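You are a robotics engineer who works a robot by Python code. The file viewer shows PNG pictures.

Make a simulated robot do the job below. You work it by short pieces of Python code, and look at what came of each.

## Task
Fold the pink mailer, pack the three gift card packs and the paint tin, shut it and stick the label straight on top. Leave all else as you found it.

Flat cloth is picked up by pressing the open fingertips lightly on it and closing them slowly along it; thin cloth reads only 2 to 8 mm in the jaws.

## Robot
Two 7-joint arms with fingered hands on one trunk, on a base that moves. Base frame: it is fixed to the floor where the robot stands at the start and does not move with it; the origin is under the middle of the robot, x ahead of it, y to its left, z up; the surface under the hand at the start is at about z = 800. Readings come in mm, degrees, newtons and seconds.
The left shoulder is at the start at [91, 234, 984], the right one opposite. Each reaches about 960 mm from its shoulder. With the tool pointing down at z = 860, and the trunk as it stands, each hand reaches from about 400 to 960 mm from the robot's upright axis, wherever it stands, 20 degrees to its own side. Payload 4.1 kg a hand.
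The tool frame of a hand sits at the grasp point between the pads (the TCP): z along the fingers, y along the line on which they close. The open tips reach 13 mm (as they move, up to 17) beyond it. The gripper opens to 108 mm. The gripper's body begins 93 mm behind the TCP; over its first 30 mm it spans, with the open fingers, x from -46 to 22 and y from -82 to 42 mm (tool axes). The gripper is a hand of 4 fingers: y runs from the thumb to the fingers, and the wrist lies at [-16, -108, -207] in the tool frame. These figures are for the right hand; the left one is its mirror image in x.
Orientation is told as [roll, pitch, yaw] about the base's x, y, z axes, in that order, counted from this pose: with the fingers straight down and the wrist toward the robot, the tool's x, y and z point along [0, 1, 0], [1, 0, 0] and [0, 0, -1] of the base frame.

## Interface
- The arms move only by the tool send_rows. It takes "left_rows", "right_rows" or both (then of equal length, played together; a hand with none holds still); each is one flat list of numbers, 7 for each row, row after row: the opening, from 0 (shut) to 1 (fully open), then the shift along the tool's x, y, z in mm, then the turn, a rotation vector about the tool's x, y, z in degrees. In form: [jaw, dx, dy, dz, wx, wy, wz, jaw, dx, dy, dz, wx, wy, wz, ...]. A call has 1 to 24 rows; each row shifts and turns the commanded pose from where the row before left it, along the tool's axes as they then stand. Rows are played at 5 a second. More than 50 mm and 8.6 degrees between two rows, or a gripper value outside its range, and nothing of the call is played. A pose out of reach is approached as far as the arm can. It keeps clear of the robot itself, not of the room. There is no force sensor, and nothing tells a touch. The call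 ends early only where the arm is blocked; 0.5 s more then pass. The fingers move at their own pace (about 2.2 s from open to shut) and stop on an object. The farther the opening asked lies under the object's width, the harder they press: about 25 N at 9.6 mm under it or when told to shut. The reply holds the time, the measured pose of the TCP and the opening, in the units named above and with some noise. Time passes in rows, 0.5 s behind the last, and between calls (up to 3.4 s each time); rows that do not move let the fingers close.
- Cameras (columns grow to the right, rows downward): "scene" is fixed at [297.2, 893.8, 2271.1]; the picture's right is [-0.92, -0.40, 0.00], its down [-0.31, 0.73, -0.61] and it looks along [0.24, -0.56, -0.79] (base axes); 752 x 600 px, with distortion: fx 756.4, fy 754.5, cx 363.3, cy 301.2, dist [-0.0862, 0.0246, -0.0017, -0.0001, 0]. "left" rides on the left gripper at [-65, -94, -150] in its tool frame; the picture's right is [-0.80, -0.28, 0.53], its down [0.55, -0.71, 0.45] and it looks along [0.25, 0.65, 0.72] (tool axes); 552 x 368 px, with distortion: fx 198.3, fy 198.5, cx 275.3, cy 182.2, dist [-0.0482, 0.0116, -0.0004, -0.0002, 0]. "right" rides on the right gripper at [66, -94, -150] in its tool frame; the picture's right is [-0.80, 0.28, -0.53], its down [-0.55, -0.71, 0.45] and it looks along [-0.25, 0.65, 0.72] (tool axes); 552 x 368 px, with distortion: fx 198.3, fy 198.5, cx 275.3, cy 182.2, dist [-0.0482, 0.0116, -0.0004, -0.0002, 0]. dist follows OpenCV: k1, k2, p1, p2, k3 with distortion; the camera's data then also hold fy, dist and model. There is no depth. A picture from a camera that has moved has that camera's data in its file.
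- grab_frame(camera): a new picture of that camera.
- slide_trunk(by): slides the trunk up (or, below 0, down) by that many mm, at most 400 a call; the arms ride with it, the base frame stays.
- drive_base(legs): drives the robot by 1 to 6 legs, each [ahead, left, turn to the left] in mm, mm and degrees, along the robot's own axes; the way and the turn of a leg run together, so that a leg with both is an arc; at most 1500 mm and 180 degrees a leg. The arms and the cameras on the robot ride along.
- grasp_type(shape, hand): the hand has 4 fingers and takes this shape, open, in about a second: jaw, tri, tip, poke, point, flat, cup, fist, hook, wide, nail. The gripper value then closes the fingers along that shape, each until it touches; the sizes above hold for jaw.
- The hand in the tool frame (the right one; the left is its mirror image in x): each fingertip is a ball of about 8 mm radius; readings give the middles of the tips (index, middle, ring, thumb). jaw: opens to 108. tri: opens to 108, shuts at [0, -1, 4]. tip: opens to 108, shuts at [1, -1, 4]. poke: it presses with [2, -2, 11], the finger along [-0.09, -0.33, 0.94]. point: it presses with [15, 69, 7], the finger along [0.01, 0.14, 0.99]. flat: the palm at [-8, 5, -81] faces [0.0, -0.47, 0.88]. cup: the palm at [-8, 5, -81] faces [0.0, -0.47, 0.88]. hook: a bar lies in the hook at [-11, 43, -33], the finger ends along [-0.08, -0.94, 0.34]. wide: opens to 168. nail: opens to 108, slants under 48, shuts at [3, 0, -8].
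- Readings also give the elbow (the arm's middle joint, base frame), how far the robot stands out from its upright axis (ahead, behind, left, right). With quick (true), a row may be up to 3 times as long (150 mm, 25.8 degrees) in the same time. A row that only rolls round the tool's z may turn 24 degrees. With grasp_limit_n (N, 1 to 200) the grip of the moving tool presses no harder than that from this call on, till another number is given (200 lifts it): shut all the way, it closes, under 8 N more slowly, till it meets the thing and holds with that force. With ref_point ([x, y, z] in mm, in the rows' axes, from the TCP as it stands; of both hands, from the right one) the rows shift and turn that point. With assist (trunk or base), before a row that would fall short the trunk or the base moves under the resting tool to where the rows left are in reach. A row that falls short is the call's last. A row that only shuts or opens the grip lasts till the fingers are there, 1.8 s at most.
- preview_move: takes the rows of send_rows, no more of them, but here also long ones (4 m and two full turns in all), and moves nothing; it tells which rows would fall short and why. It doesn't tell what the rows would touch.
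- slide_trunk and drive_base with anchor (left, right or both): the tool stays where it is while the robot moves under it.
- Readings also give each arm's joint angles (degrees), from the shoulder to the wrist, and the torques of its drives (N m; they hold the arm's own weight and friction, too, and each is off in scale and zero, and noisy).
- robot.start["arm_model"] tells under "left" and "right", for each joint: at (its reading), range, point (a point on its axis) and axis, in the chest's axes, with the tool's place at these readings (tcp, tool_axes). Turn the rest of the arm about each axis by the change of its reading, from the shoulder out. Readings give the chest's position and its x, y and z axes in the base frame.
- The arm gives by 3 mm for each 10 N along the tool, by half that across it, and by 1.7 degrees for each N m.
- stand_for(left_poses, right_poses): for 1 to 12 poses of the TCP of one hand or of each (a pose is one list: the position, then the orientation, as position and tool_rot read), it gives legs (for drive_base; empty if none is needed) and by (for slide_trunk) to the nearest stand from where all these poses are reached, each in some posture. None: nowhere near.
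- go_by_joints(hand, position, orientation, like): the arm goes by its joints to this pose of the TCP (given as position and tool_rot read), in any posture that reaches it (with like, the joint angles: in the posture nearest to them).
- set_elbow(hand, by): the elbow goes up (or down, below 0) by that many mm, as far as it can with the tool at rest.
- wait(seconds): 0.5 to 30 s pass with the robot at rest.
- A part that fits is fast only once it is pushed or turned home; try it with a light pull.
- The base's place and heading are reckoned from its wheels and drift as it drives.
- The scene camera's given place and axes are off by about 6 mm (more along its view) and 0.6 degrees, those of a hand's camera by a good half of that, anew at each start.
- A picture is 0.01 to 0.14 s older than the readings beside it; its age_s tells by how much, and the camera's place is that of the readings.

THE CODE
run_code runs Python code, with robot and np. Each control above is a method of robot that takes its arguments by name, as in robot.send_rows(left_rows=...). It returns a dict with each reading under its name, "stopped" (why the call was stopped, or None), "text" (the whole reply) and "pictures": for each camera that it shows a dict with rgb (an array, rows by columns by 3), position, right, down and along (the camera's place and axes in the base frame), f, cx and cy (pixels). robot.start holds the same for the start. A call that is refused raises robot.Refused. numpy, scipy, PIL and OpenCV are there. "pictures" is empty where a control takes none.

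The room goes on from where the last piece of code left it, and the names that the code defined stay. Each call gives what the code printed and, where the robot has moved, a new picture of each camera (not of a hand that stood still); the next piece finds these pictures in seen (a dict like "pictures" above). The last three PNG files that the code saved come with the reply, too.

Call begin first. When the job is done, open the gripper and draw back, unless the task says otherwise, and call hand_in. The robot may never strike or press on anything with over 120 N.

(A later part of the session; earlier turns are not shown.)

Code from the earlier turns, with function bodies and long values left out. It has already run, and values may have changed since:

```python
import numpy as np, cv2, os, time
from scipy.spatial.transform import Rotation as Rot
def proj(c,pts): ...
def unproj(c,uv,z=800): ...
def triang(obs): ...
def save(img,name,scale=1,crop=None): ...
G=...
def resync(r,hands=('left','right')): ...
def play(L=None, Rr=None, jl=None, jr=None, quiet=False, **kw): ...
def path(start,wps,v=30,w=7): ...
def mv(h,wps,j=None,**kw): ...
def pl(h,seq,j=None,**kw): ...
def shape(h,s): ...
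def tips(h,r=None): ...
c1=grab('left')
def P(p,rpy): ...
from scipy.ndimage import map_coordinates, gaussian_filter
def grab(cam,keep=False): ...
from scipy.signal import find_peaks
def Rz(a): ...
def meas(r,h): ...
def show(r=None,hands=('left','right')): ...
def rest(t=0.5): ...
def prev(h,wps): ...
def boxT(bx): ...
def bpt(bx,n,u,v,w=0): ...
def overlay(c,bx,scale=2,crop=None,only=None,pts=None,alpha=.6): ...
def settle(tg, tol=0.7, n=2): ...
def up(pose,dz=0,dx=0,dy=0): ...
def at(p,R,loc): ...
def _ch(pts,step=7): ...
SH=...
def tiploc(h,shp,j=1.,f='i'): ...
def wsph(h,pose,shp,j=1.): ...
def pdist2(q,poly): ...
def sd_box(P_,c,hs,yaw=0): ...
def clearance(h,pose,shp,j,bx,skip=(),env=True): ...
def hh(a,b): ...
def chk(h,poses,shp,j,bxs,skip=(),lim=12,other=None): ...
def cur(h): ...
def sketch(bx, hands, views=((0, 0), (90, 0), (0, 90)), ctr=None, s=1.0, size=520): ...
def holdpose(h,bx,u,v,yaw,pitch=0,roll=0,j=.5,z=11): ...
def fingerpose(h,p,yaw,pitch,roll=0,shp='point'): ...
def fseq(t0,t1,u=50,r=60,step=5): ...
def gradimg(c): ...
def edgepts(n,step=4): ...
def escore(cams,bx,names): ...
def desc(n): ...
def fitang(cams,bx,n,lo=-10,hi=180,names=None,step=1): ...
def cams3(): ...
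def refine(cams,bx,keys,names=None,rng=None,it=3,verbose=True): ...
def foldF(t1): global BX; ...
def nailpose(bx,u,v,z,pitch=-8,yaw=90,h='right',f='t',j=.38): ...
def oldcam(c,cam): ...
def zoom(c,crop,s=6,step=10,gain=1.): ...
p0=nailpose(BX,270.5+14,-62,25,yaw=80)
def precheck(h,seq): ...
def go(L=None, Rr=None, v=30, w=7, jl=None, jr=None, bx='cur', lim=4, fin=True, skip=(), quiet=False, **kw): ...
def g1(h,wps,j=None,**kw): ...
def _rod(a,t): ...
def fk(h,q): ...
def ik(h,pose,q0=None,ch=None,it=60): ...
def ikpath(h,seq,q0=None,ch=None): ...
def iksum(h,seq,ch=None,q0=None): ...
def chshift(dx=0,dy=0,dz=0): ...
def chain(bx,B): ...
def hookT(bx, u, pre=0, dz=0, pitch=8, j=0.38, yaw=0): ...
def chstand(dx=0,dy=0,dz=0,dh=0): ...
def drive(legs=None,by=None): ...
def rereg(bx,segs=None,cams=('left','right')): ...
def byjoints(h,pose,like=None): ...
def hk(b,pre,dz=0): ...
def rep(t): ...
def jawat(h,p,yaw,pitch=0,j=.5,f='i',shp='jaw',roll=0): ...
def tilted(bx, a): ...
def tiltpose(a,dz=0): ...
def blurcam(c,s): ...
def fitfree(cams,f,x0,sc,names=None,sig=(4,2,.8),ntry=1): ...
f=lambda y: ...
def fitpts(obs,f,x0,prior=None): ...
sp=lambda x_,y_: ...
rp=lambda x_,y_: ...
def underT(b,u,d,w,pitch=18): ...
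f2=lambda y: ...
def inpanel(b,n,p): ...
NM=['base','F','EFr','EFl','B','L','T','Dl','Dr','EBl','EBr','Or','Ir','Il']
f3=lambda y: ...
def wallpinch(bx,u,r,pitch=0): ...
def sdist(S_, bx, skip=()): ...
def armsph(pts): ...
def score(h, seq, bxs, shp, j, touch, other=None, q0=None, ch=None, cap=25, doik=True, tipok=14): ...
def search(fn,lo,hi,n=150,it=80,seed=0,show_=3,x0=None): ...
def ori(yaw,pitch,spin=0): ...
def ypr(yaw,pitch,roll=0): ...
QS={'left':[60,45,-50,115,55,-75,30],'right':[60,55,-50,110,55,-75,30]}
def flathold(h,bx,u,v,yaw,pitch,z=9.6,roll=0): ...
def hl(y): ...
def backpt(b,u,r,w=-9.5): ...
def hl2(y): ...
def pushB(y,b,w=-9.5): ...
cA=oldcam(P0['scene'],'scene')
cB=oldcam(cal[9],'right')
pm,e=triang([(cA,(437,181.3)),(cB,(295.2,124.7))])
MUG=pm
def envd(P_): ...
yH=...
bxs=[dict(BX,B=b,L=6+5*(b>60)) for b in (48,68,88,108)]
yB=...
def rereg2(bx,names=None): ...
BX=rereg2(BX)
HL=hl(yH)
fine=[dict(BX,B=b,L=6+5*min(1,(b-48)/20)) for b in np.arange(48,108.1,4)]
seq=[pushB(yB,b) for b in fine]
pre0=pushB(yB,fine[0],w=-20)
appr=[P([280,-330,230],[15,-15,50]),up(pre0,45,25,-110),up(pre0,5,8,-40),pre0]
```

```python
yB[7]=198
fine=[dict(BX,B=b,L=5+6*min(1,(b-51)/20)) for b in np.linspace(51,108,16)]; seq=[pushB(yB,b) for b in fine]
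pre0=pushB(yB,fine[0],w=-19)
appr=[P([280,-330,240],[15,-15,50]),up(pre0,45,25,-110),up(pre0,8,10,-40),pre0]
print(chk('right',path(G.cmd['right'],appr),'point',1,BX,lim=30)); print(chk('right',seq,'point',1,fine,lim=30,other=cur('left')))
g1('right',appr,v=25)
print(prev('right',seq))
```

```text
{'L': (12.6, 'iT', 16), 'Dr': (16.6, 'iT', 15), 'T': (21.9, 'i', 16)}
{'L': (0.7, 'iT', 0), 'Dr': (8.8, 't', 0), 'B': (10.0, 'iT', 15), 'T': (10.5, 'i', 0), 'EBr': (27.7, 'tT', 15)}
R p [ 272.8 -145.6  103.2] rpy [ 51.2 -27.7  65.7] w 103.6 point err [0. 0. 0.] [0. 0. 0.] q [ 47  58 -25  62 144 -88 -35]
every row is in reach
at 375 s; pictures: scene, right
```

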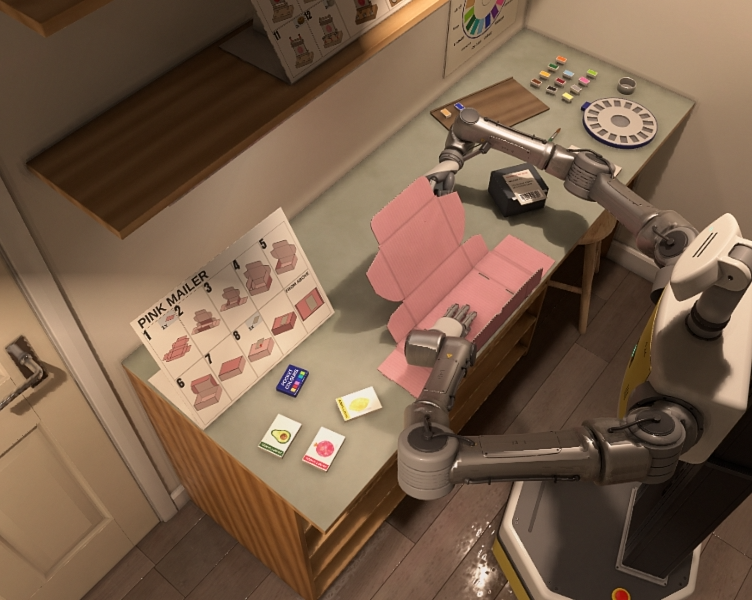

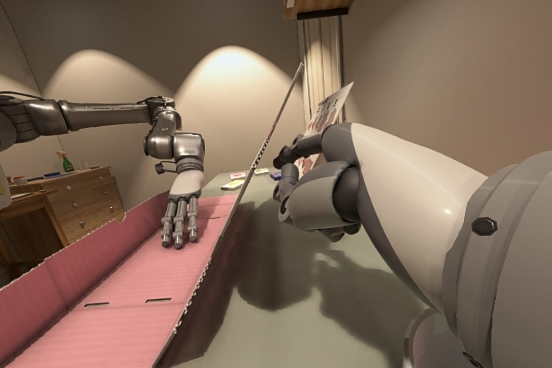

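```python
mv('right',seq,v=25,quiet=True); print(G.last['right_fingertips'][0])
C=cams3()
f4=lambda y:dict(BX,x=y[0],y=y[1],h=y[2],B=y[3],L=y[4])
b4,x4=fitfree(C,f4,[BX['x'],BX['y'],BX['h'],106,10],[2,2,.6,2,3],names=NM)
save(overlay(C[2],b4,2),'a.png')
```

```text
[15.4, 68.8, 0.1]
[ 84.7 -11.8  -1.  109.2   4.6] 1698
at 379 s; pictures: scene, right, a.png
```

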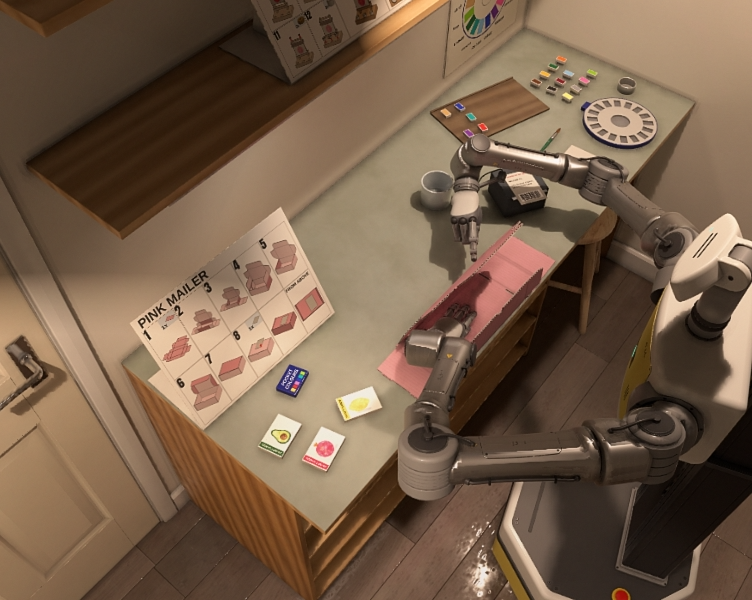

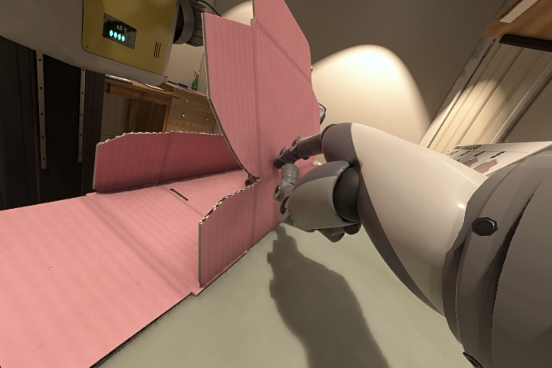

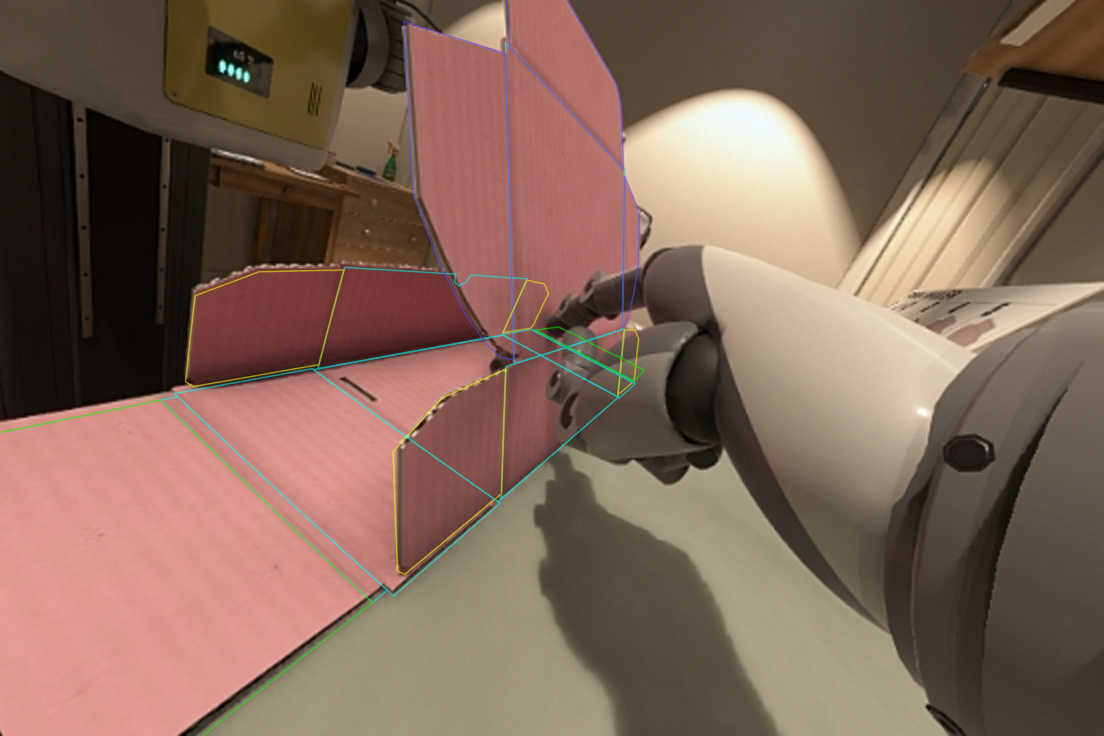

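```python
rest(20)
def relB(b0,b1,n=8):
    return [at(backpt(dict(BX,B=b,L=4),yB[6],yB[8]),Rot.from_rotvec([0,np.radians(b0-b)*.5,0]).as_matrix()@ypr(*yB[3:6]),tiploc('right','point')) for b in np.linspace(b0,b1,n)]
s=relB(108,70); print(chk('right',s[-1:],'point',1,dict(BX,B=75,L=4),lim=30))
mv('right',s,v=15,quiet=True); rest(1)
C=cams3(); BX,x4=fitfree(C,f4,[*x4[:3],82,3],[2,2,.6,3,3],names=NM)
rest(10); C=cams3(); BX,x4=fitfree(C,f4,x4,[2,2,.6,2,2],names=NM,sig=(1.5,.8))
save(overlay(C[2],BX,2),'a.png')
```

```text
{'mug': (-28.6, 'body', 0), 'L': (8.4, 'iT', 0), 'B': (13.8, 'iT', 0), 'Dr': (25.2, 'iT', 0)}
[ 84.5 -12.6  -0.6  80.6   8.7] 1975
[ 84.6 -10.9  -1.   80.5   8.6] 2002
at 412 s; pictures: scene, right, a.png
```

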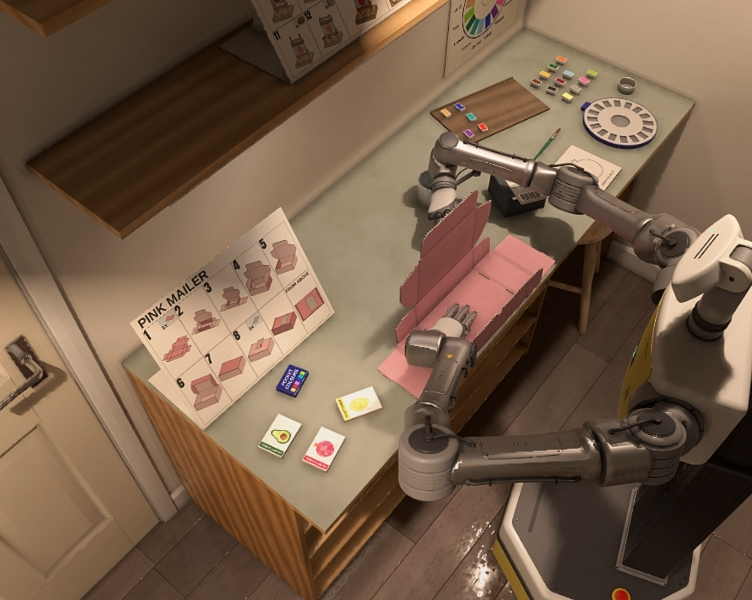

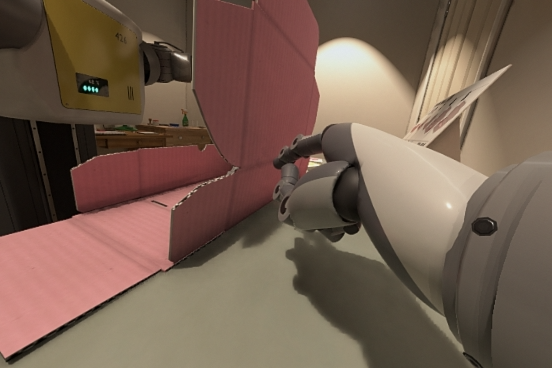

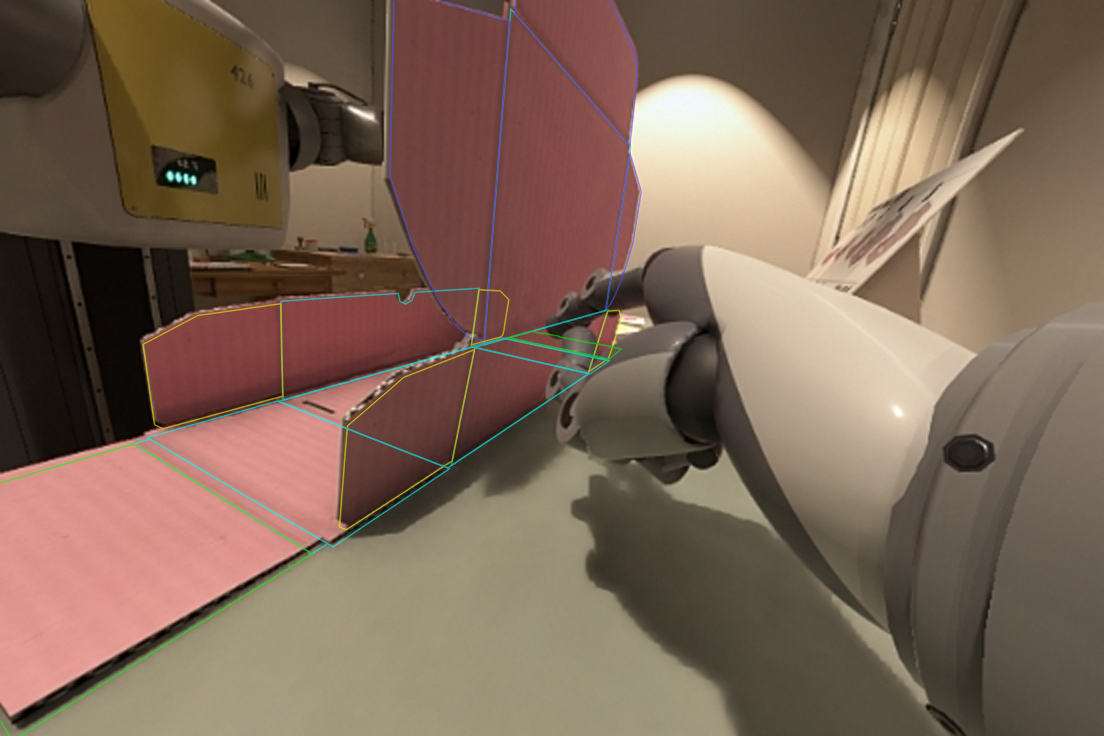

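```python
show(); print(clearance('right',meas(G.last,'right'),'point',1,None))
c0=grab('scene')
mv('right',up(G.cmd['right'],70,5),v=10,quiet=True)
mv('right',up(G.cmd['right'],60,10,-110),v=20,quiet=True)
c1=grab('scene')
save(np.hstack([zoom(cA,(400,150,480,230),6),zoom(c0,(400,150,480,230),6),zoom(c1,(400,150,480,230),6)]),'a.png')
```

```text
L p [ 64.7  93.7 -29.6] rpy [  0.6  -8.4 -78.6] w 103.5 flat err [-1.4 -2.2  5.9] [-1.6 -0.9  0.2] q [ 82  46 -94 118  93 -24 -16]
R p [ 218.7 -140.6   38.8] rpy [ 37.5 -32.   97.5] w 103.5 point err [ 4.  -1.3  3.5] [-2.5 -3.4 -0.3] q [  49   50  -28   57  138 -107  -55]
{'table': (47.3, 'r'), 'mug': (-13.8, 'body'), 'printer': (60.6, 'body'), 'label': (77.1, 'body'), 'sheet': (306.6, 'iT'), 'wall': (194.1, 'body'), 'packs': (384.9, 'iT')}
NOTE ['right hand out of reach, approached as far as the arm can: row 6 (row 6: joint 5, 6 at its end (1 is at the shoulder); short by 17.0 mm and 0.0 degrees)']
R p [ 228.7 -219.5  148.5] rpy [ 41.3 -34.5  95.5] w 103.5 point err [ -1.   29.8 -16.8] [-0.3  0.  -0.2] q [  66   64  -55   48  165 -114  -58]
Traceback (most recent call last):
  File "code78", line 5, in <module>
    mv('right',up(G.cmd['right'],60,10,-110),v=20,quiet=True)
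    ~~^^^^^^^^^^^^^^^^^^^^^^^^^^^^^^^^^^^^^^^^^^^^^^^^^^^^^^^
RuntimeError: fell short
at 417 s; pictures: scene, right
```

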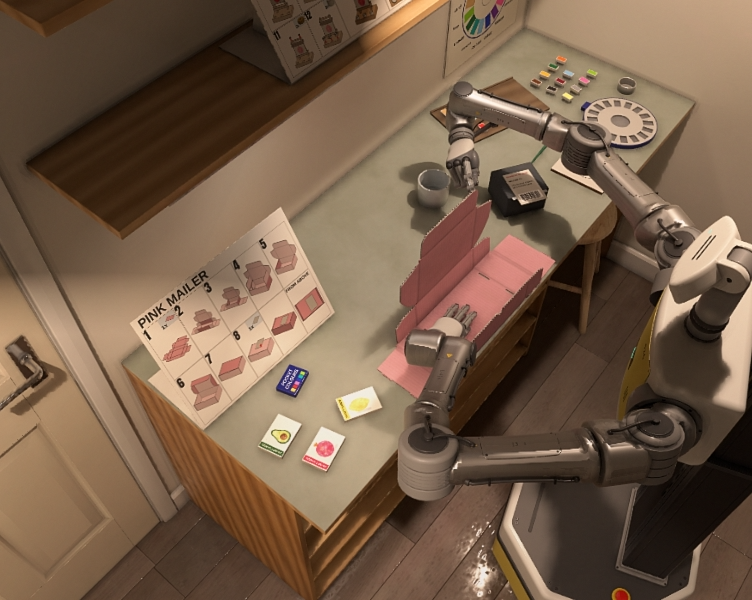

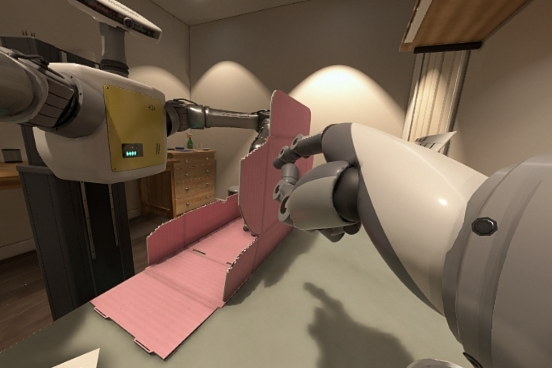

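```python
c1=grab('scene')
save(np.hstack([zoom(cA,(400,150,480,230),6),zoom(c1,(400,150,480,230),6)]),'a.png')
from scipy.signal import fftconvolve
def shiftpx(a,b,box,m=10):
    x0,y0,x1,y1=box; ta=cv2.resize(a['rgb'][y0:y1,x0:x1],None,fx=4,fy=4); tb=cv2.resize(b['rgb'][y0-m:y1+m,x0-m:x1+m],None,fx=4,fy=4)
    r=cv2.matchTemplate(tb,ta,cv2.TM_CCOEFF_NORMED); _,v,_,l=cv2.minMaxLoc(r); return np.array(l)/4-m,v
d,v=shiftpx(cA,c1,(419,168,455,196)); print(d,v)
MUG0=pm.copy(); MUG=unproj(c1,np.array([437,181.3])+d,pm[2])[0]; print(MUG-MUG0)
_play=play if '_play' not in globals() else _play
def play(L=None,Rr=None,jl=None,jr=None,quiet=False,allow=(),pre=True,**kw):
    for h,s,j in (('left',L,jl),('right',Rr,jr)):
        if s is None: continue
        shp=G.last[h+'_shape']; jj=G.jaw[h] if j is None else (j if np.isscalar(j) else j[-1])
        c=chk(h,s,shp if shp in SH else 'jaw',jj,None,skip=('table',)+tuple(allow),lim=6)
        if c: raise RuntimeError('guard %s %s'%(h,c))
        if pre and len(s)>1: precheck(h,s)
    return _play(L,Rr,jl,jr,quiet,**kw)
show()
```

```text
[-3.5 -1. ] 0.5474625825881958
[9.2 1.6 0. ]
L p [ 65.9  93.4 -30.1] rpy [  0.4  -8.2 -78.8] w 103.5 flat err [-0.1 -2.5  5.4] [-1.5 -0.7 -0. ] q [ 83  47 -93 118  93 -25 -16]
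R p [ 228.7 -219.5  148.5] rpy [ 41.3 -34.5  95.5] w 103.5 point err [0. 0. 0.] [0. 0. 0.] q [  66   64  -55   48  165 -114  -58]
at 417 s; pictures: a.png
```

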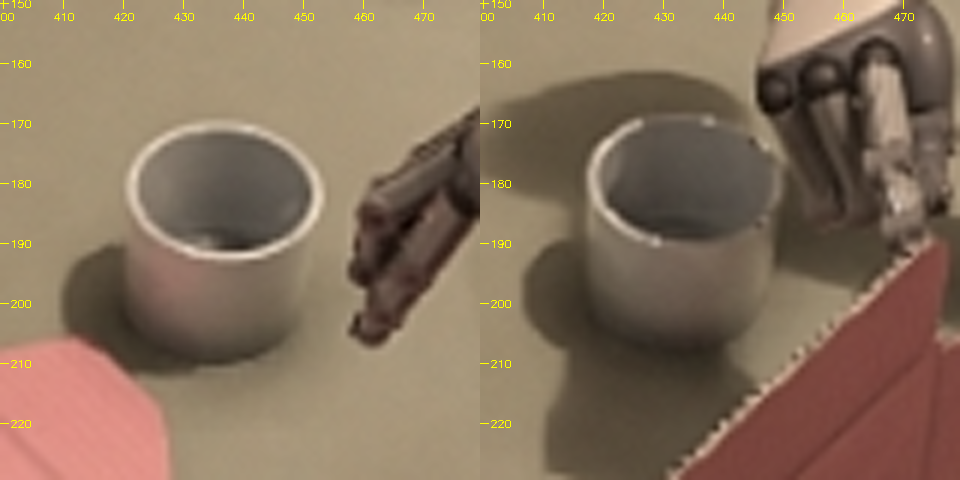

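```python
g1('right',[P([230,-300,200],[20,-25,70]),P([120,-280,200],[0,-15,30])],fin=False)
def pushF(b,u=55,r=63,w=9.5,yaw=25,pitch=-5):
    return at(bpt(b,'F',u,-76.7-r,w),ypr(yaw,pitch),tiploc('right','point'))
fs=[dict(BX,F=a) for a in np.linspace(96,55,8)]
for yaw,pitch in ((25,-5),(40,0),(10,5),(40,10)):
    print(yaw,pitch,score('right',[pushF(b,yaw=yaw,pitch=pitch) for b in fs],fs,'point',1,{'F':'i'},other=cur('left')),iksum('right',[pushF(b,yaw=yaw,pitch=pitch) for b in fs]))
```

```text
Traceback (most recent call last):
  File "code80", line 2, in <module>
    g1('right',[P([230,-300,200],[20,-25,70]),P([120,-280,200],[0,-15,30])],fin=False)
    ~~^^^^^^^^^^^^^^^^^^^^^^^^^^^^^^^^^^^^^^^^^^^^^^^^^^^^^^^^^^^^^^^^^^^^^^^^^^^^^^^^
  File "code38", line 22, in g1
    def g1(h,wps,j=None,**kw): return go(L=wps,jl=j,**kw) if h=='left' else go(Rr=wps,jr=j,**kw)
                                                                            ~~^^^^^^^^^^^^^^^^^^
  File "code38", line 12, in go
    precheck(h,s); o='left' if h=='right' else 'right'
    ~~~~~~~~^^^^^
  File "code38", line 5, in precheck
    if not t.startswith('every row is in reach'): raise RuntimeError(h+' preview: '+t)
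                                                  ^^^^^^^^^^^^^^^^^^^^^^^^^^^^^^^^^^^^
RuntimeError: right preview: right hand would fall short: row 14 (row 14: joint 2 at its end (1 is at the shoulder); short by 6.0 mm and 3.0 degrees; another posture of the arm reaches the last pose; with assist the robot looks for a place from which the rows are in reach)
at 417 s; pictures: scene
```

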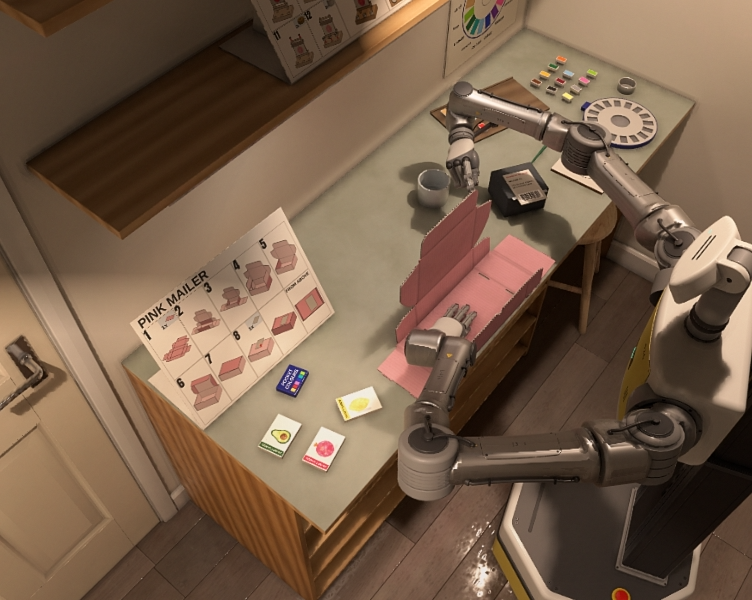

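```python
mv('left',up(G.cmd['left'],25),v=8,quiet=True)
go(L=[up(G.cmd['left'],110,-10,30),up(G.cmd['left'],130,-10,150)],Rr=[P([230,-300,200],[20,-25,70])],fin=False)
drive([[-100,45,0],[0,0,-17.5]],50)
BX=rereg2(BX); show()
```

```text
L p [ 53.5 245.6 116.9] rpy [  0.3  -6.8 -78.6] w 103.5 flat err [-2.6 -0.3 -2.6] [-0.1 -0.3  0.2] q [ 85  68 -74 116 127 -50 -42]
R p [ 228.4 -298.3  198.7] rpy [ 20.  -25.2  70.2] w 103.5 point err [-1.6  1.7 -1.3] [ 0.2 -0.1  0.2] q [ 37  94 -25  85 155 -74 -50]
None [-112.8, -20.7, -16.2]
None
chest [-537.6  -14.2  319.7] 0.0030002340261828546
[84.3 -9.8 -1.1] 788
[ 81.1 -14.4  -2. ] 1602
L p [  7.1 105.4 165.2] rpy [  0.2  -6.7 -95.4] w 103.5 flat err [0. 0. 0.] [0. 0. 0.] q [ 85  68 -74 116 127 -50 -42]
R p [  18.3 -468.9  247.8] rpy [ 20.  -25.2  53.7] w 103.5 point err [0. 0. 0.] [0. 0. 0.] q [ 37  94 -25  85 155 -74 -50]
at 425 s; pictures: scene, right, left
```

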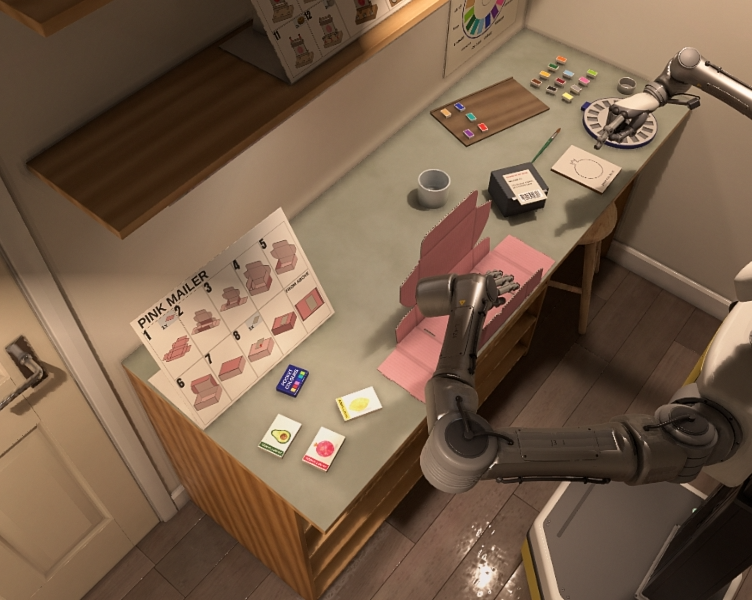

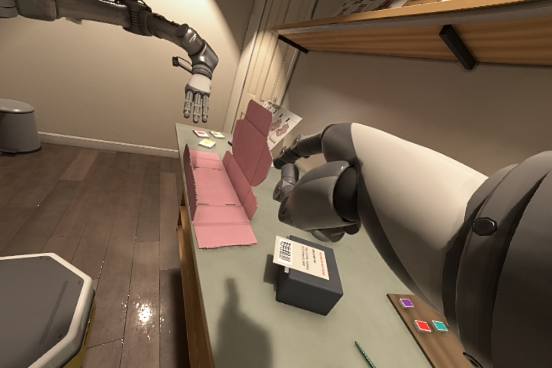

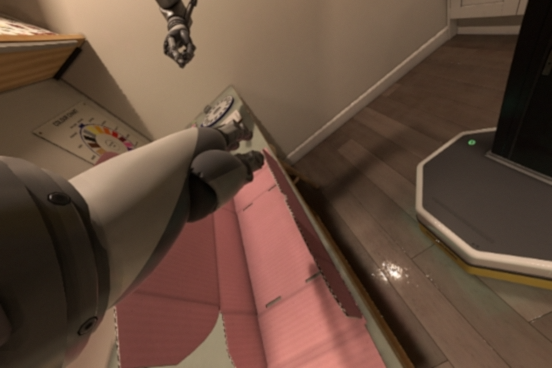

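```python
shape('left','jaw')
HL=holdpose('left',BX,-45,0,-75,j=.4)
print(score('left',[HL],[BX],'jaw',.4,{'base':'imrt','table':'imrt'},tipok=40,cap=40))
fs=[dict(BX,F=a) for a in np.linspace(96,55,8)]
for yaw,pitch in ((25,-5),(40,0),(10,5),(25,10)):
    print(yaw,pitch,score('right',[pushF(b,65,yaw=yaw,pitch=pitch) for b in fs],fs,'point',1,{'F':'i'},other=('left',HL,'jaw',.4)),iksum('right',[pushF(b,65,yaw=yaw,pitch=pitch) for b in fs]))
p0=pushF(dict(BX,F=96),65,w=20,yaw=25,pitch=5)
go(L=[up(HL,110),up(HL,12)],Rr=[P([30,-300,200],[0,-5,30]),up(p0,70,0,-60)],jl=.4)
mv('left',up(HL,-6),v=8)
```

```text
(35.013121918809176, 'B-rT@0')
Traceback (most recent call last):
  File "code82", line 7, in <module>
    print(yaw,pitch,score('right',[pushF(b,65,yaw=yaw,pitch=pitch) for b in fs],fs,'point',1,{'F':'i'},other=('left',HL,'jaw',.4)),iksum('right',[pushF(b,65,yaw=yaw,pitch=pitch) for b in fs]))
                                   ^^^^^
NameError: name 'pushF' is not defined
at 426 s; pictures: scene
```

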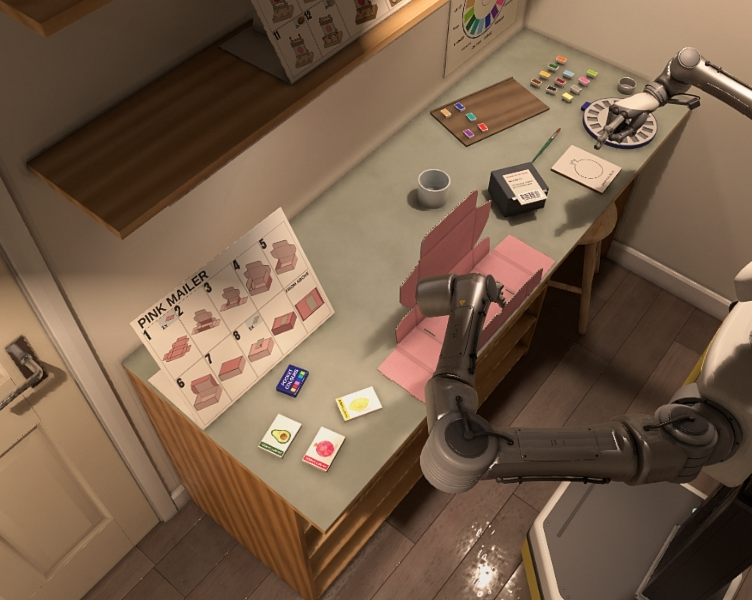

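```python
def pushF(b,u=55,r=63,w=9.5,yaw=25,pitch=-5):
    return at(bpt(b,'F',u,-76.7-r,w),ypr(yaw,pitch),tiploc('right','point'))
HL=holdpose('left',BX,-30,0,-75,j=.4)
for yaw,pitch in ((25,-5),(40,0),(10,5),(25,10),(50,10)):
    print(yaw,pitch,score('right',[pushF(b,60,yaw=yaw,pitch=pitch) for b in fs],fs,'point',1,{'F':'i'},other=('left',HL,'jaw',.4)),iksum('right',[pushF(b,60,yaw=yaw,pitch=pitch) for b in fs]))
```

```text
25 -5 (np.float64(-19.774637402861877), 'ik@5') ('ikerr 20 margin 0', [51, 56, -68, 143, 26, -79, 73], [21, 24, -39, 144, 14, -106, 37])
40 0 (np.float64(-10.375630629126933), 'ik@7') ('ikerr 10 margin 0', [58, 63, -70, 139, 43, -63, 56], [69, 67, -88, 144, 33, -58, 70])
10 5 (np.float64(-35.11584956173647), 'ik@7') ('ikerr 35 margin 0', [71, 53, -82, 142, 42, -86, 97], [67, 51, -80, 144, 39, -94, 100])
25 10 (np.float64(-10.826537268344264), 'ik@7') ('ikerr 11 margin 0', [68, 57, -74, 138, 53, -78, 74], [65, 57, -73, 144, 49, -83, 79])
50 10 (5.1207510178930535, 'lim@7') ('ikerr 0 margin 4', [69, 62, -73, 132, 65, -63, 40], [63, 62, -68, 140, 60, -68, 44])
at 426 s; pictures: none, as the robot has not moved
```

```python
kw=dict(u=60,yaw=70,pitch=5)
print(score('right',[pushF(b,**kw) for b in fs],fs,'point',1,{'F':'i'},other=('left',HL,'jaw',.4)))
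p0=pushF(dict(BX,F=96),w=20,**kw)
go(L=[up(HL,110),up(HL,12)],Rr=[P([30,-300,200],[0,-5,55]),up(p0,60),p0],jl=.4)
mv('left',up(HL,-6),v=8)
C=cams3()
BX,x3=fitfree(C,f3,[BX[k] for k in ('x','y','h','F','B','L')],[2,2,.6,2,2,3],names=NM,sig=(2,.8))
def bendF(a):
    global BX,C
    pl('right',[pushF(dict(BX,F=t),**kw) for t in np.linspace(96,a,7)],quiet=True)
    C=cams3(); fitang(C,BX,'F',45,100,names=desc('F'))
    pl('right',[pushF(dict(BX,F=t),**kw) for t in np.linspace(a,96,6)]+[pushF(dict(BX,F=96),w=20,**kw)],quiet=True)
    C=cams3(); print()
    BX,x3=fitfree(C,f3,[BX['x'],BX['y'],BX['h'],fitang(C,BX,'F',70,110,names=desc('F')),BX['B'],BX['L']],[2,2,.6,2,2,3],names=NM,sig=(1.5,.8))
bendF(60)
save(np.hstack([overlay(C[1],BX,1.5),overlay(C[2],BX,1.5)]),'a.png')
```

```text
(7.485566117952053, 'F-i@0')
L p [84.4 21.4 27. ] rpy [  0.1   0.1 -76. ] w 43.4 jaw err [0. 0. 0.] [0. 0. 0.] q [ 88  49 -96 106  94 -30  -5]
R p [  23.8 -139.5   68.4] rpy [-0.3  5.  70.2] w 103.5 point err [0. 0. 0.] [0. 0. 0.] q [ 60  61 -58 124  80 -61   5]
L p [83.8 18.3 15.2] rpy [  0.4  -0.2 -76.1] w 44.1 jaw err [-1.1 -1.9  6.4] [-0.1 -0.4 -0.1] q [ 87  48 -96 106  92 -29  -4]
[ 87.1 -11.2  -0.9  95.2  82.6   6.7] 1727
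F [(63.0, 393), (60.0, 387), (86.0, 338)]  
F [(73.0, 496), (78.0, 466), (76.0, 454)]  [ 87.3 -11.   -0.9  73.4  82.7   6.6] 1842
at 437 s; pictures: scene, right, left, a.png
```

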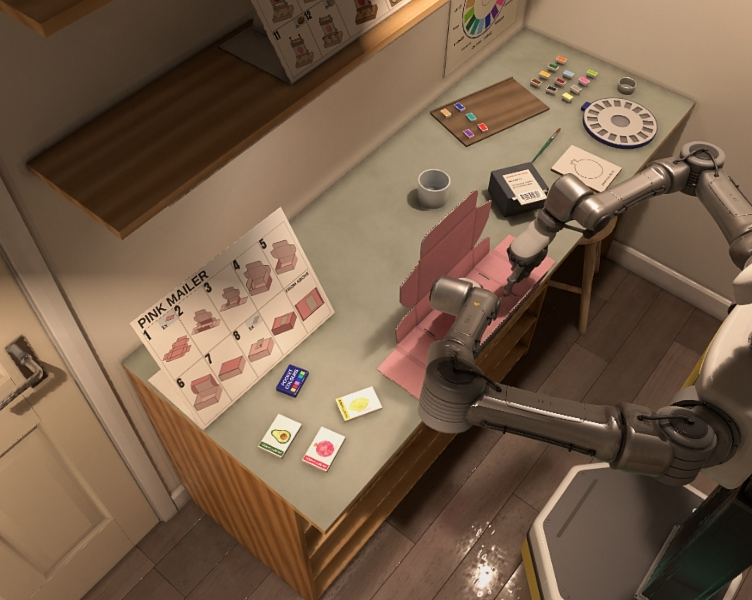

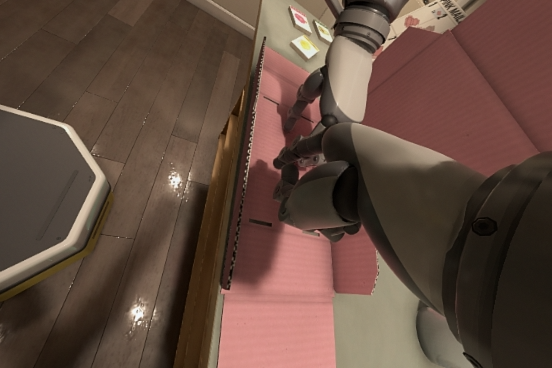

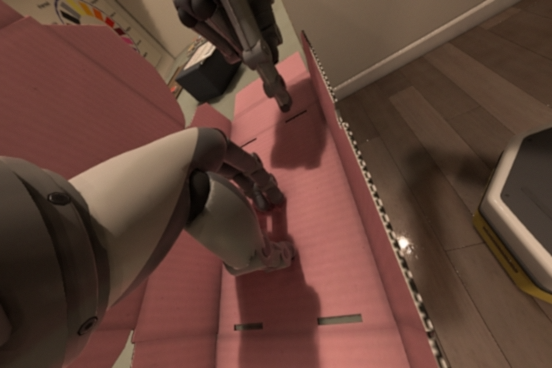

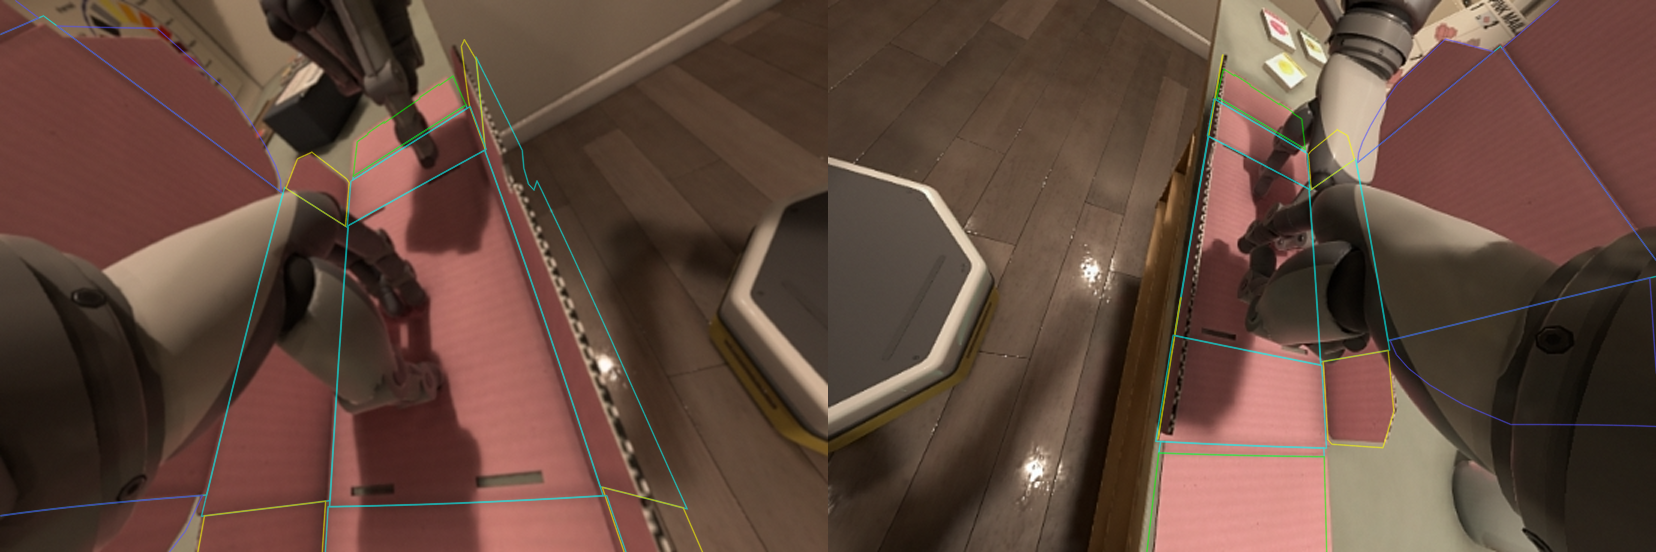

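```python
def texscore(cams,bx,segs):
    # segs: list of (panel,(u0,v0),(u1,v1)); looks for the corrugation pattern along the edge
    Ts=boxT(bx); s=0
    for n,a,b in segs:
        t=np.linspace(0,1,int(np.hypot(b[0]-a[0],b[1]-a[1])/1.)); uv=np.array(a)+(np.array(b)-a)*t[:,None]
        A=uv@Ts[n][:3,:2].T+Ts[n][:3,3]
        for c in cams:
            if 'lg' not in c: c['lg']=np.log(c['rgb'][...,1].astype(float)+12)
            p=proj(c,A); v=map_coordinates(c['lg'],[p[:,1],p[:,0]],order=1,cval=np.nan)
            hp=v-gaussian_filter(np.nan_to_num(v,nan=np.nanmean(v) if np.isfinite(v).any() else 0),4)
            s+=np.nansum(np.minimum(np.abs(hp),.3))
    return s
TOP={'F':[('F',(-113,-150),(-12,-150)),('F',(12,-150),(113,-150))]}
for s_,n in ((1,'r'),(-1,'l')):
    TOP['EF'+n]=[('EF'+n,(s_*118,-148.2),(s_*163,-145)),('EF'+n,(s_*163,-145),(s_*188,-132))]
    TOP['EB'+n]=[('EB'+n,(s_*118,148.2),(s_*163,145)),('EB'+n,(s_*163,145),(s_*188,132))]
def texang(cams,bx,n,lo,hi,step=.5,segs=None):
    A=np.arange(lo,hi+.1,step); s=gaussian_filter(np.array([texscore(cams,dict(bx,**{n:a}),segs or TOP[n]) for a in A]),1.5)
    i,_=find_peaks(np.r_[0,s,0]); i=sorted(i-1,key=lambda k:-s[k])[:2]
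    print(n,[(float(A[k]),int(s[k])) for k in i],end='  '); return float(A[i[0]])
for c in C[1:]: texang([c],BX,'F',60,110)
NB=['base','B','L','T','Dl','Dr','EBl','EBr','Or','Ir','Ol','Il']
print()
for c in C: fitfree([c],lambda y:dict(BX,x=y[0],y=y[1],h=y[2]),[86,-11,-1],[2,2,.6],names=['base','Or','Ir','Ol','Il'],sig=(2,.8))
```

```text
F [(78.5, 27), (110.0, 13)]  F [(77.0, 29), (108.5, 10)]  
[ 86.7 -11.6  -0.6] 260
[ 88.  -10.9  -0.9] 163
[ 86.5 -10.6  -1.3] 226
at 437 s; pictures: none, as the robot has not moved
```

```python
BX=dict(BX,x=87.2,y=-10.8,h=-1.0,F=78)
kw=dict(u=60,r=60,w=-9.5,yaw=60,pitch=-5)
fs=[dict(BX,F=a) for a in np.linspace(76,116,5)]
print(score('right',[pushF(b,**kw) for b in fs],fs,'point',1,{'F':'i'},other=cur('left')))
p0=pushF(dict(BX,F=76),**dict(kw,w=-19))
g1('right',[up(G.cmd['right'],35),up(p0,45),p0],quiet=True)
def overF(a,hold):
    global BX,C
    pl('right',[pushF(dict(BX,F=t),**kw) for t in np.linspace(76,a,6)],quiet=True); rest(hold)
    C=cams3(); texang(C[1:],BX,'F',90,130)
    pl('right',[pushF(dict(BX,F=t),**kw) for t in np.linspace(a,76,6)]+[p0],quiet=True)
    C=cams3(); BX['F']=texang(C[1:],BX,'F',70,110); print()
overF(110,5)
save(np.hstack([overlay(C[1],BX,1.5),overlay(C[2],BX,1.5)]),'a.png')
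```

```text
(-2.5345357474871983, 'F-i@0')
F [(108.5, 40), (127.0, 21)]  F [(89.0, 48), (110.0, 17)]
at 448 s; pictures: scene, right, a.png
```

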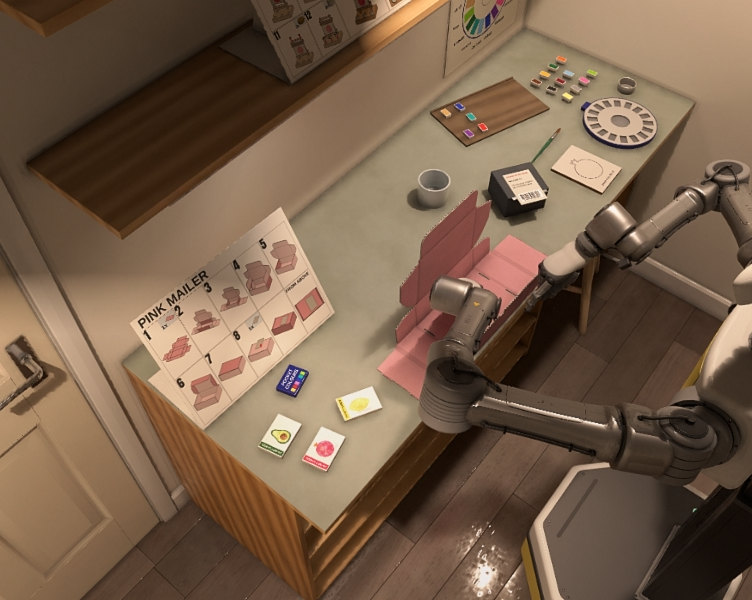

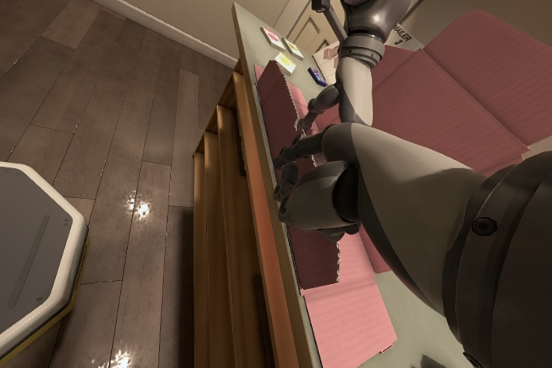

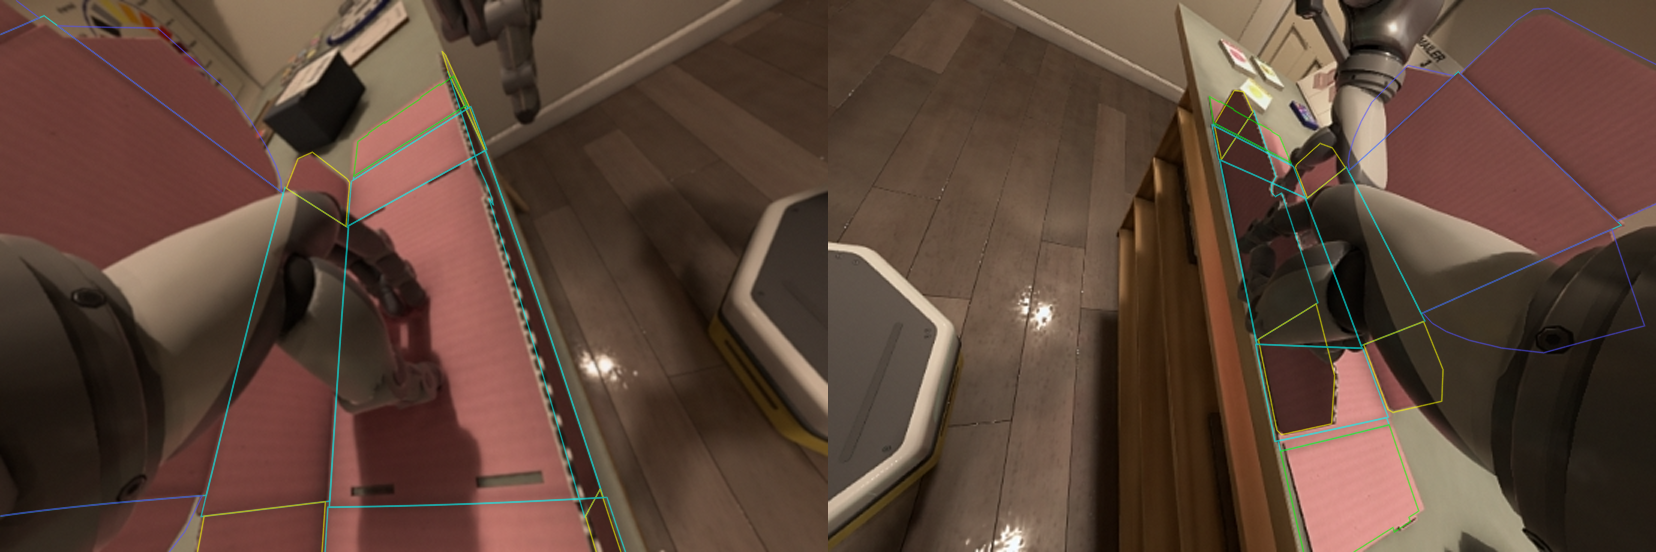

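```python
def earpose(h,y,b,n,w=-9.5,e0=0,e1=118):
    s=1 if n[-1]=='r' else -1; sv=1 if n[1]=='B' else -1
    t=np.clip((b[n]-e0)/(e1-e0),0,1); o=y[:3]*(1-t)+y[3:6]*t
    if h=='left': o=o*[-1,1,-1]
    return at(bpt(b,n,s*(115.3+y[6]),sv*(76.7+y[7]),w),ypr(o[0]+b['h'],o[1],o[2]),tiploc(h,'point'))
def earplan(h,n,bx,lo,hi,x0=None,n0=80,it=120):
    bs=[dict(bx,**{n:e}) for e in (0,40,80,118)]; o='left' if h=='right' else 'right'
    return search(lambda y:score(h,[earpose(h,y,b,n) for b in bs],bs,'point',1,{n:'i'},other=cur(o),q0=QS[h],cap=16,tipok=18),lo,hi,n=n0,it=it,show_=2,x0=x0)
yEB=earplan('right','EBr',BX,[70,-50,-30,40,-50,-30,50,35],[130,10,40,110,10,30,60,48])
yEF=earplan('right','EFr',dict(BX,EBr=88),[20,-50,-30,60,-50,-30,50,35],[90,10,30,120,10,30,60,48])
```

```text
16.0  [ 72.9  -4.   33.1  60.1 -13.1  19.3  58.6  39.5]
15.9 EBr-i@0 [ 81.3   6.2  26.   65.  -19.   25.8  58.2  39.1]
16.0  [ 64.6 -33.8 -27.5  61.   -1.2  24.8  56.1  44.5]
16.0  [ 34.5 -41.7  13.7  70.8 -17.2  11.8  58.5  35.9]
at 448 s; pictures: none, as the robot has not moved
```

```python
def mincl(h,seq,bx,j=None,skipends=0):
    o='left' if h=='right' else 'right'; shp=G.last[h+'_shape']; j=G.jaw[h] if j is None else j
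    c=chk(h,seq,shp,j,bx,lim=999,other=cur(o))
    return min((v[0]-(8 if k=='hand' else 0),k,v[1],v[2]) for k,v in c.items())
def auto(h,tg,bx=None,j=None,need=8,v=30,fin=True,extra=(),quiet=True):
    bx=bx or BX; a=G.cmd[h]; sg=1 if h=='left' else -1
    need=min(need,mincl(h,[a],bx)[0]-1,mincl(h,[tg],bx,j)[0]-1)
    offs=[(0,0,0),(0,0,30),(0,0,60),(0,0,100),(0,sg*50,30),(0,sg*80,60),(-50,0,40),(0,sg*120,100),(-60,sg*60,80),(40,sg*60,40),(0,0,160),(40,sg*120,60),(-80,0,120)]+list(extra)
    cands=sorted([(o1,o2) for o1 in offs for o2 in offs],key=lambda t:np.linalg.norm(t[0])+np.linalg.norm(t[1])+np.linalg.norm(a[0]+t[0]-tg[0]-t[1]))
    ok1={o:mincl(h,path(a,[(a[0]+o,a[1])],v=12),bx,j)[0]>=need for o in offs}; ok2={o:mincl(h,path(tg,[(tg[0]+o,tg[1])],v=12),bx,j)[0]>=need for o in offs}
    nprev=0;last=''
    for o1,o2 in cands:
        if not(ok1[o1] and ok2[o2]): continue
        A=(a[0]+o1,a[1]);B=(tg[0]+o2,tg[1])
        if mincl(h,path(A,[B],v=15,w=6),bx,j)[0]<need: continue
        wps=([A] if any(o1) else [])+([B] if any(o2) else [])+[tg]; s=path(a,wps,v)
        try: precheck(h,s)
        except RuntimeError as e:
            nprev+=1; last=str(e)
            if nprev>8: break
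            continue
        pl(h,s,j,quiet=True,pre=False)
        if fin: settle({h:tg})
        if not quiet: show(G.last,[h])
        return
    raise RuntimeError('no path need %.1f %s'%(need,last))
def foldear(h,n,y,e1=116,hold=1,e0=None):
    global BX,C
    e0=BX.get(n,0) if e0 is None else e0
    auto(h,earpose(h,y,dict(BX,**{n:e0}),n,w=-20))
    pl(h,[earpose(h,y,dict(BX,**{n:e}),n) for e in np.linspace(e0,e1,int((e1-e0)/9)+2)],quiet=True); rest(hold)
    C=cams3(); texang(C[1:],BX,n,80,140,1)
    pl(h,[earpose(h,y,dict(BX,**{n:e}),n) for e in np.linspace(e1,62,7)],quiet=True)
    C=cams3(); BX[n]=texang(C[1:],BX,n,55,120,1); print()
    save(np.hstack([overlay(C[1],BX,1.5),overlay(C[2],BX,1.5)]),'a.png')
yEB=np.array([78,-4,30,62,-15,20,58,40.])
foldear('right','EBr',yEB)
```

```text
Traceback (most recent call last):
  File "code88", line 38, in <module>
    foldear('right','EBr',yEB)
    ~~~~~~~^^^^^^^^^^^^^^^^^^^
  File "code88", line 31, in foldear
    auto(h,earpose(h,y,dict(BX,**{n:e0}),n,w=-20))
    ~~~~^^^^^^^^^^^^^^^^^^^^^^^^^^^^^^^^^^^^^^^^^^
  File "code88", line 27, in auto
    raise RuntimeError('no path need %.1f %s'%(need,last))
RuntimeError: no path need 8.0 right preview: right hand would fall short: row 4, 6, 15 (row 4: joint 3, 4 at its end (1 is at the shoulder); short by 22.0 mm and 0.0 degrees; the last pose is in reach with the trunk moved by -100.0 mm; with assist the robot looks for a place from which the rows are in reach)
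at 448 s; pictures: scene
```

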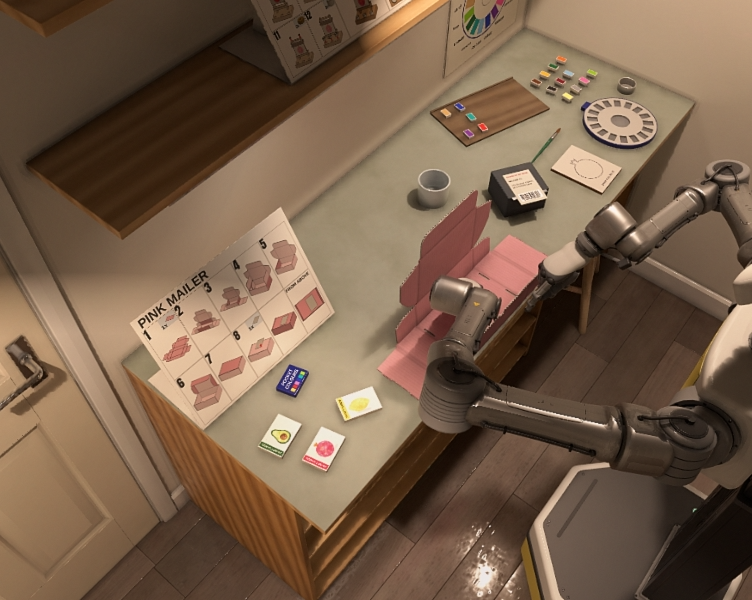

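```python
show()
s=[earpose('right',yEB,dict(BX,EBr=0),'EBr',w=-20)]+[earpose('right',yEB,dict(BX,EBr=e),'EBr') for e in (0,40,80,118)]
for q in ikpath('right',s): print(q[0].round(),round(q[1],1),q[2].round())
mid=P([40,-230,110],[0,-5,75])
print(prev('right',[up(G.cmd['right'],45,5,-10),mid,up(s[0],50,0,-40)]+s))
```

```text
L p [83.8 17.9 15.5] rpy [  0.3  -0.2 -75.9] w 42.8 jaw err [-1.1 -2.3  6.7] [-0.1 -0.3  0.1] q [ 87  48 -96 106  92 -29  -5]
R p [ -47.  -136.7   47.9] rpy [ 0.  -5.3 60.2] w 103.9 point err [-3.  -1.7 -0.6] [ 0.3 -0.1  0.2] q [ 44  66 -55 140  55 -54  26]
Traceback (most recent call last):
  File "code89", line 4, in <module>
    for q in ikpath('right',s): print(q[0].round(),round(q[1],1),q[2].round())
                                                                 ^^^^^^^^^^
AttributeError: 'float' object has no attribute 'round'
at 448 s; pictures: none, as the robot has not moved
```

```python
for q in ikpath('right',s): print(q[0].round(),round(q[1],1),round(q[2]))
mid=P([40,-230,110],[0,-5,75])
print(prev('right',[up(G.cmd['right'],45,5,-10),mid,up(s[0],50,0,-40)]+s))
```

```text
[  75.   26.  -26.   13.   91. -104.  -66.] 15.0 11
[  74.   27.  -26.   15.   92. -104.  -64.] 5.2 11
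[ 116.    2.  -29.    2.   91. -104. -114.] 552.1 0
[ 170.  -23.  -29.    2.  101. -115. -172.] 1038.8 0
[ 170.  -23.  -44.    2.   89. -101. -172.] 1020.0 0
right hand would fall short: row 3, 4, 5 (row 3: the arm is stretched; short by 10.0 mm and 2.0 degrees; another posture of the arm reaches the last pose; with assist the robot looks for a place from which the rows are in reach)
at 448 s; pictures: scene
```

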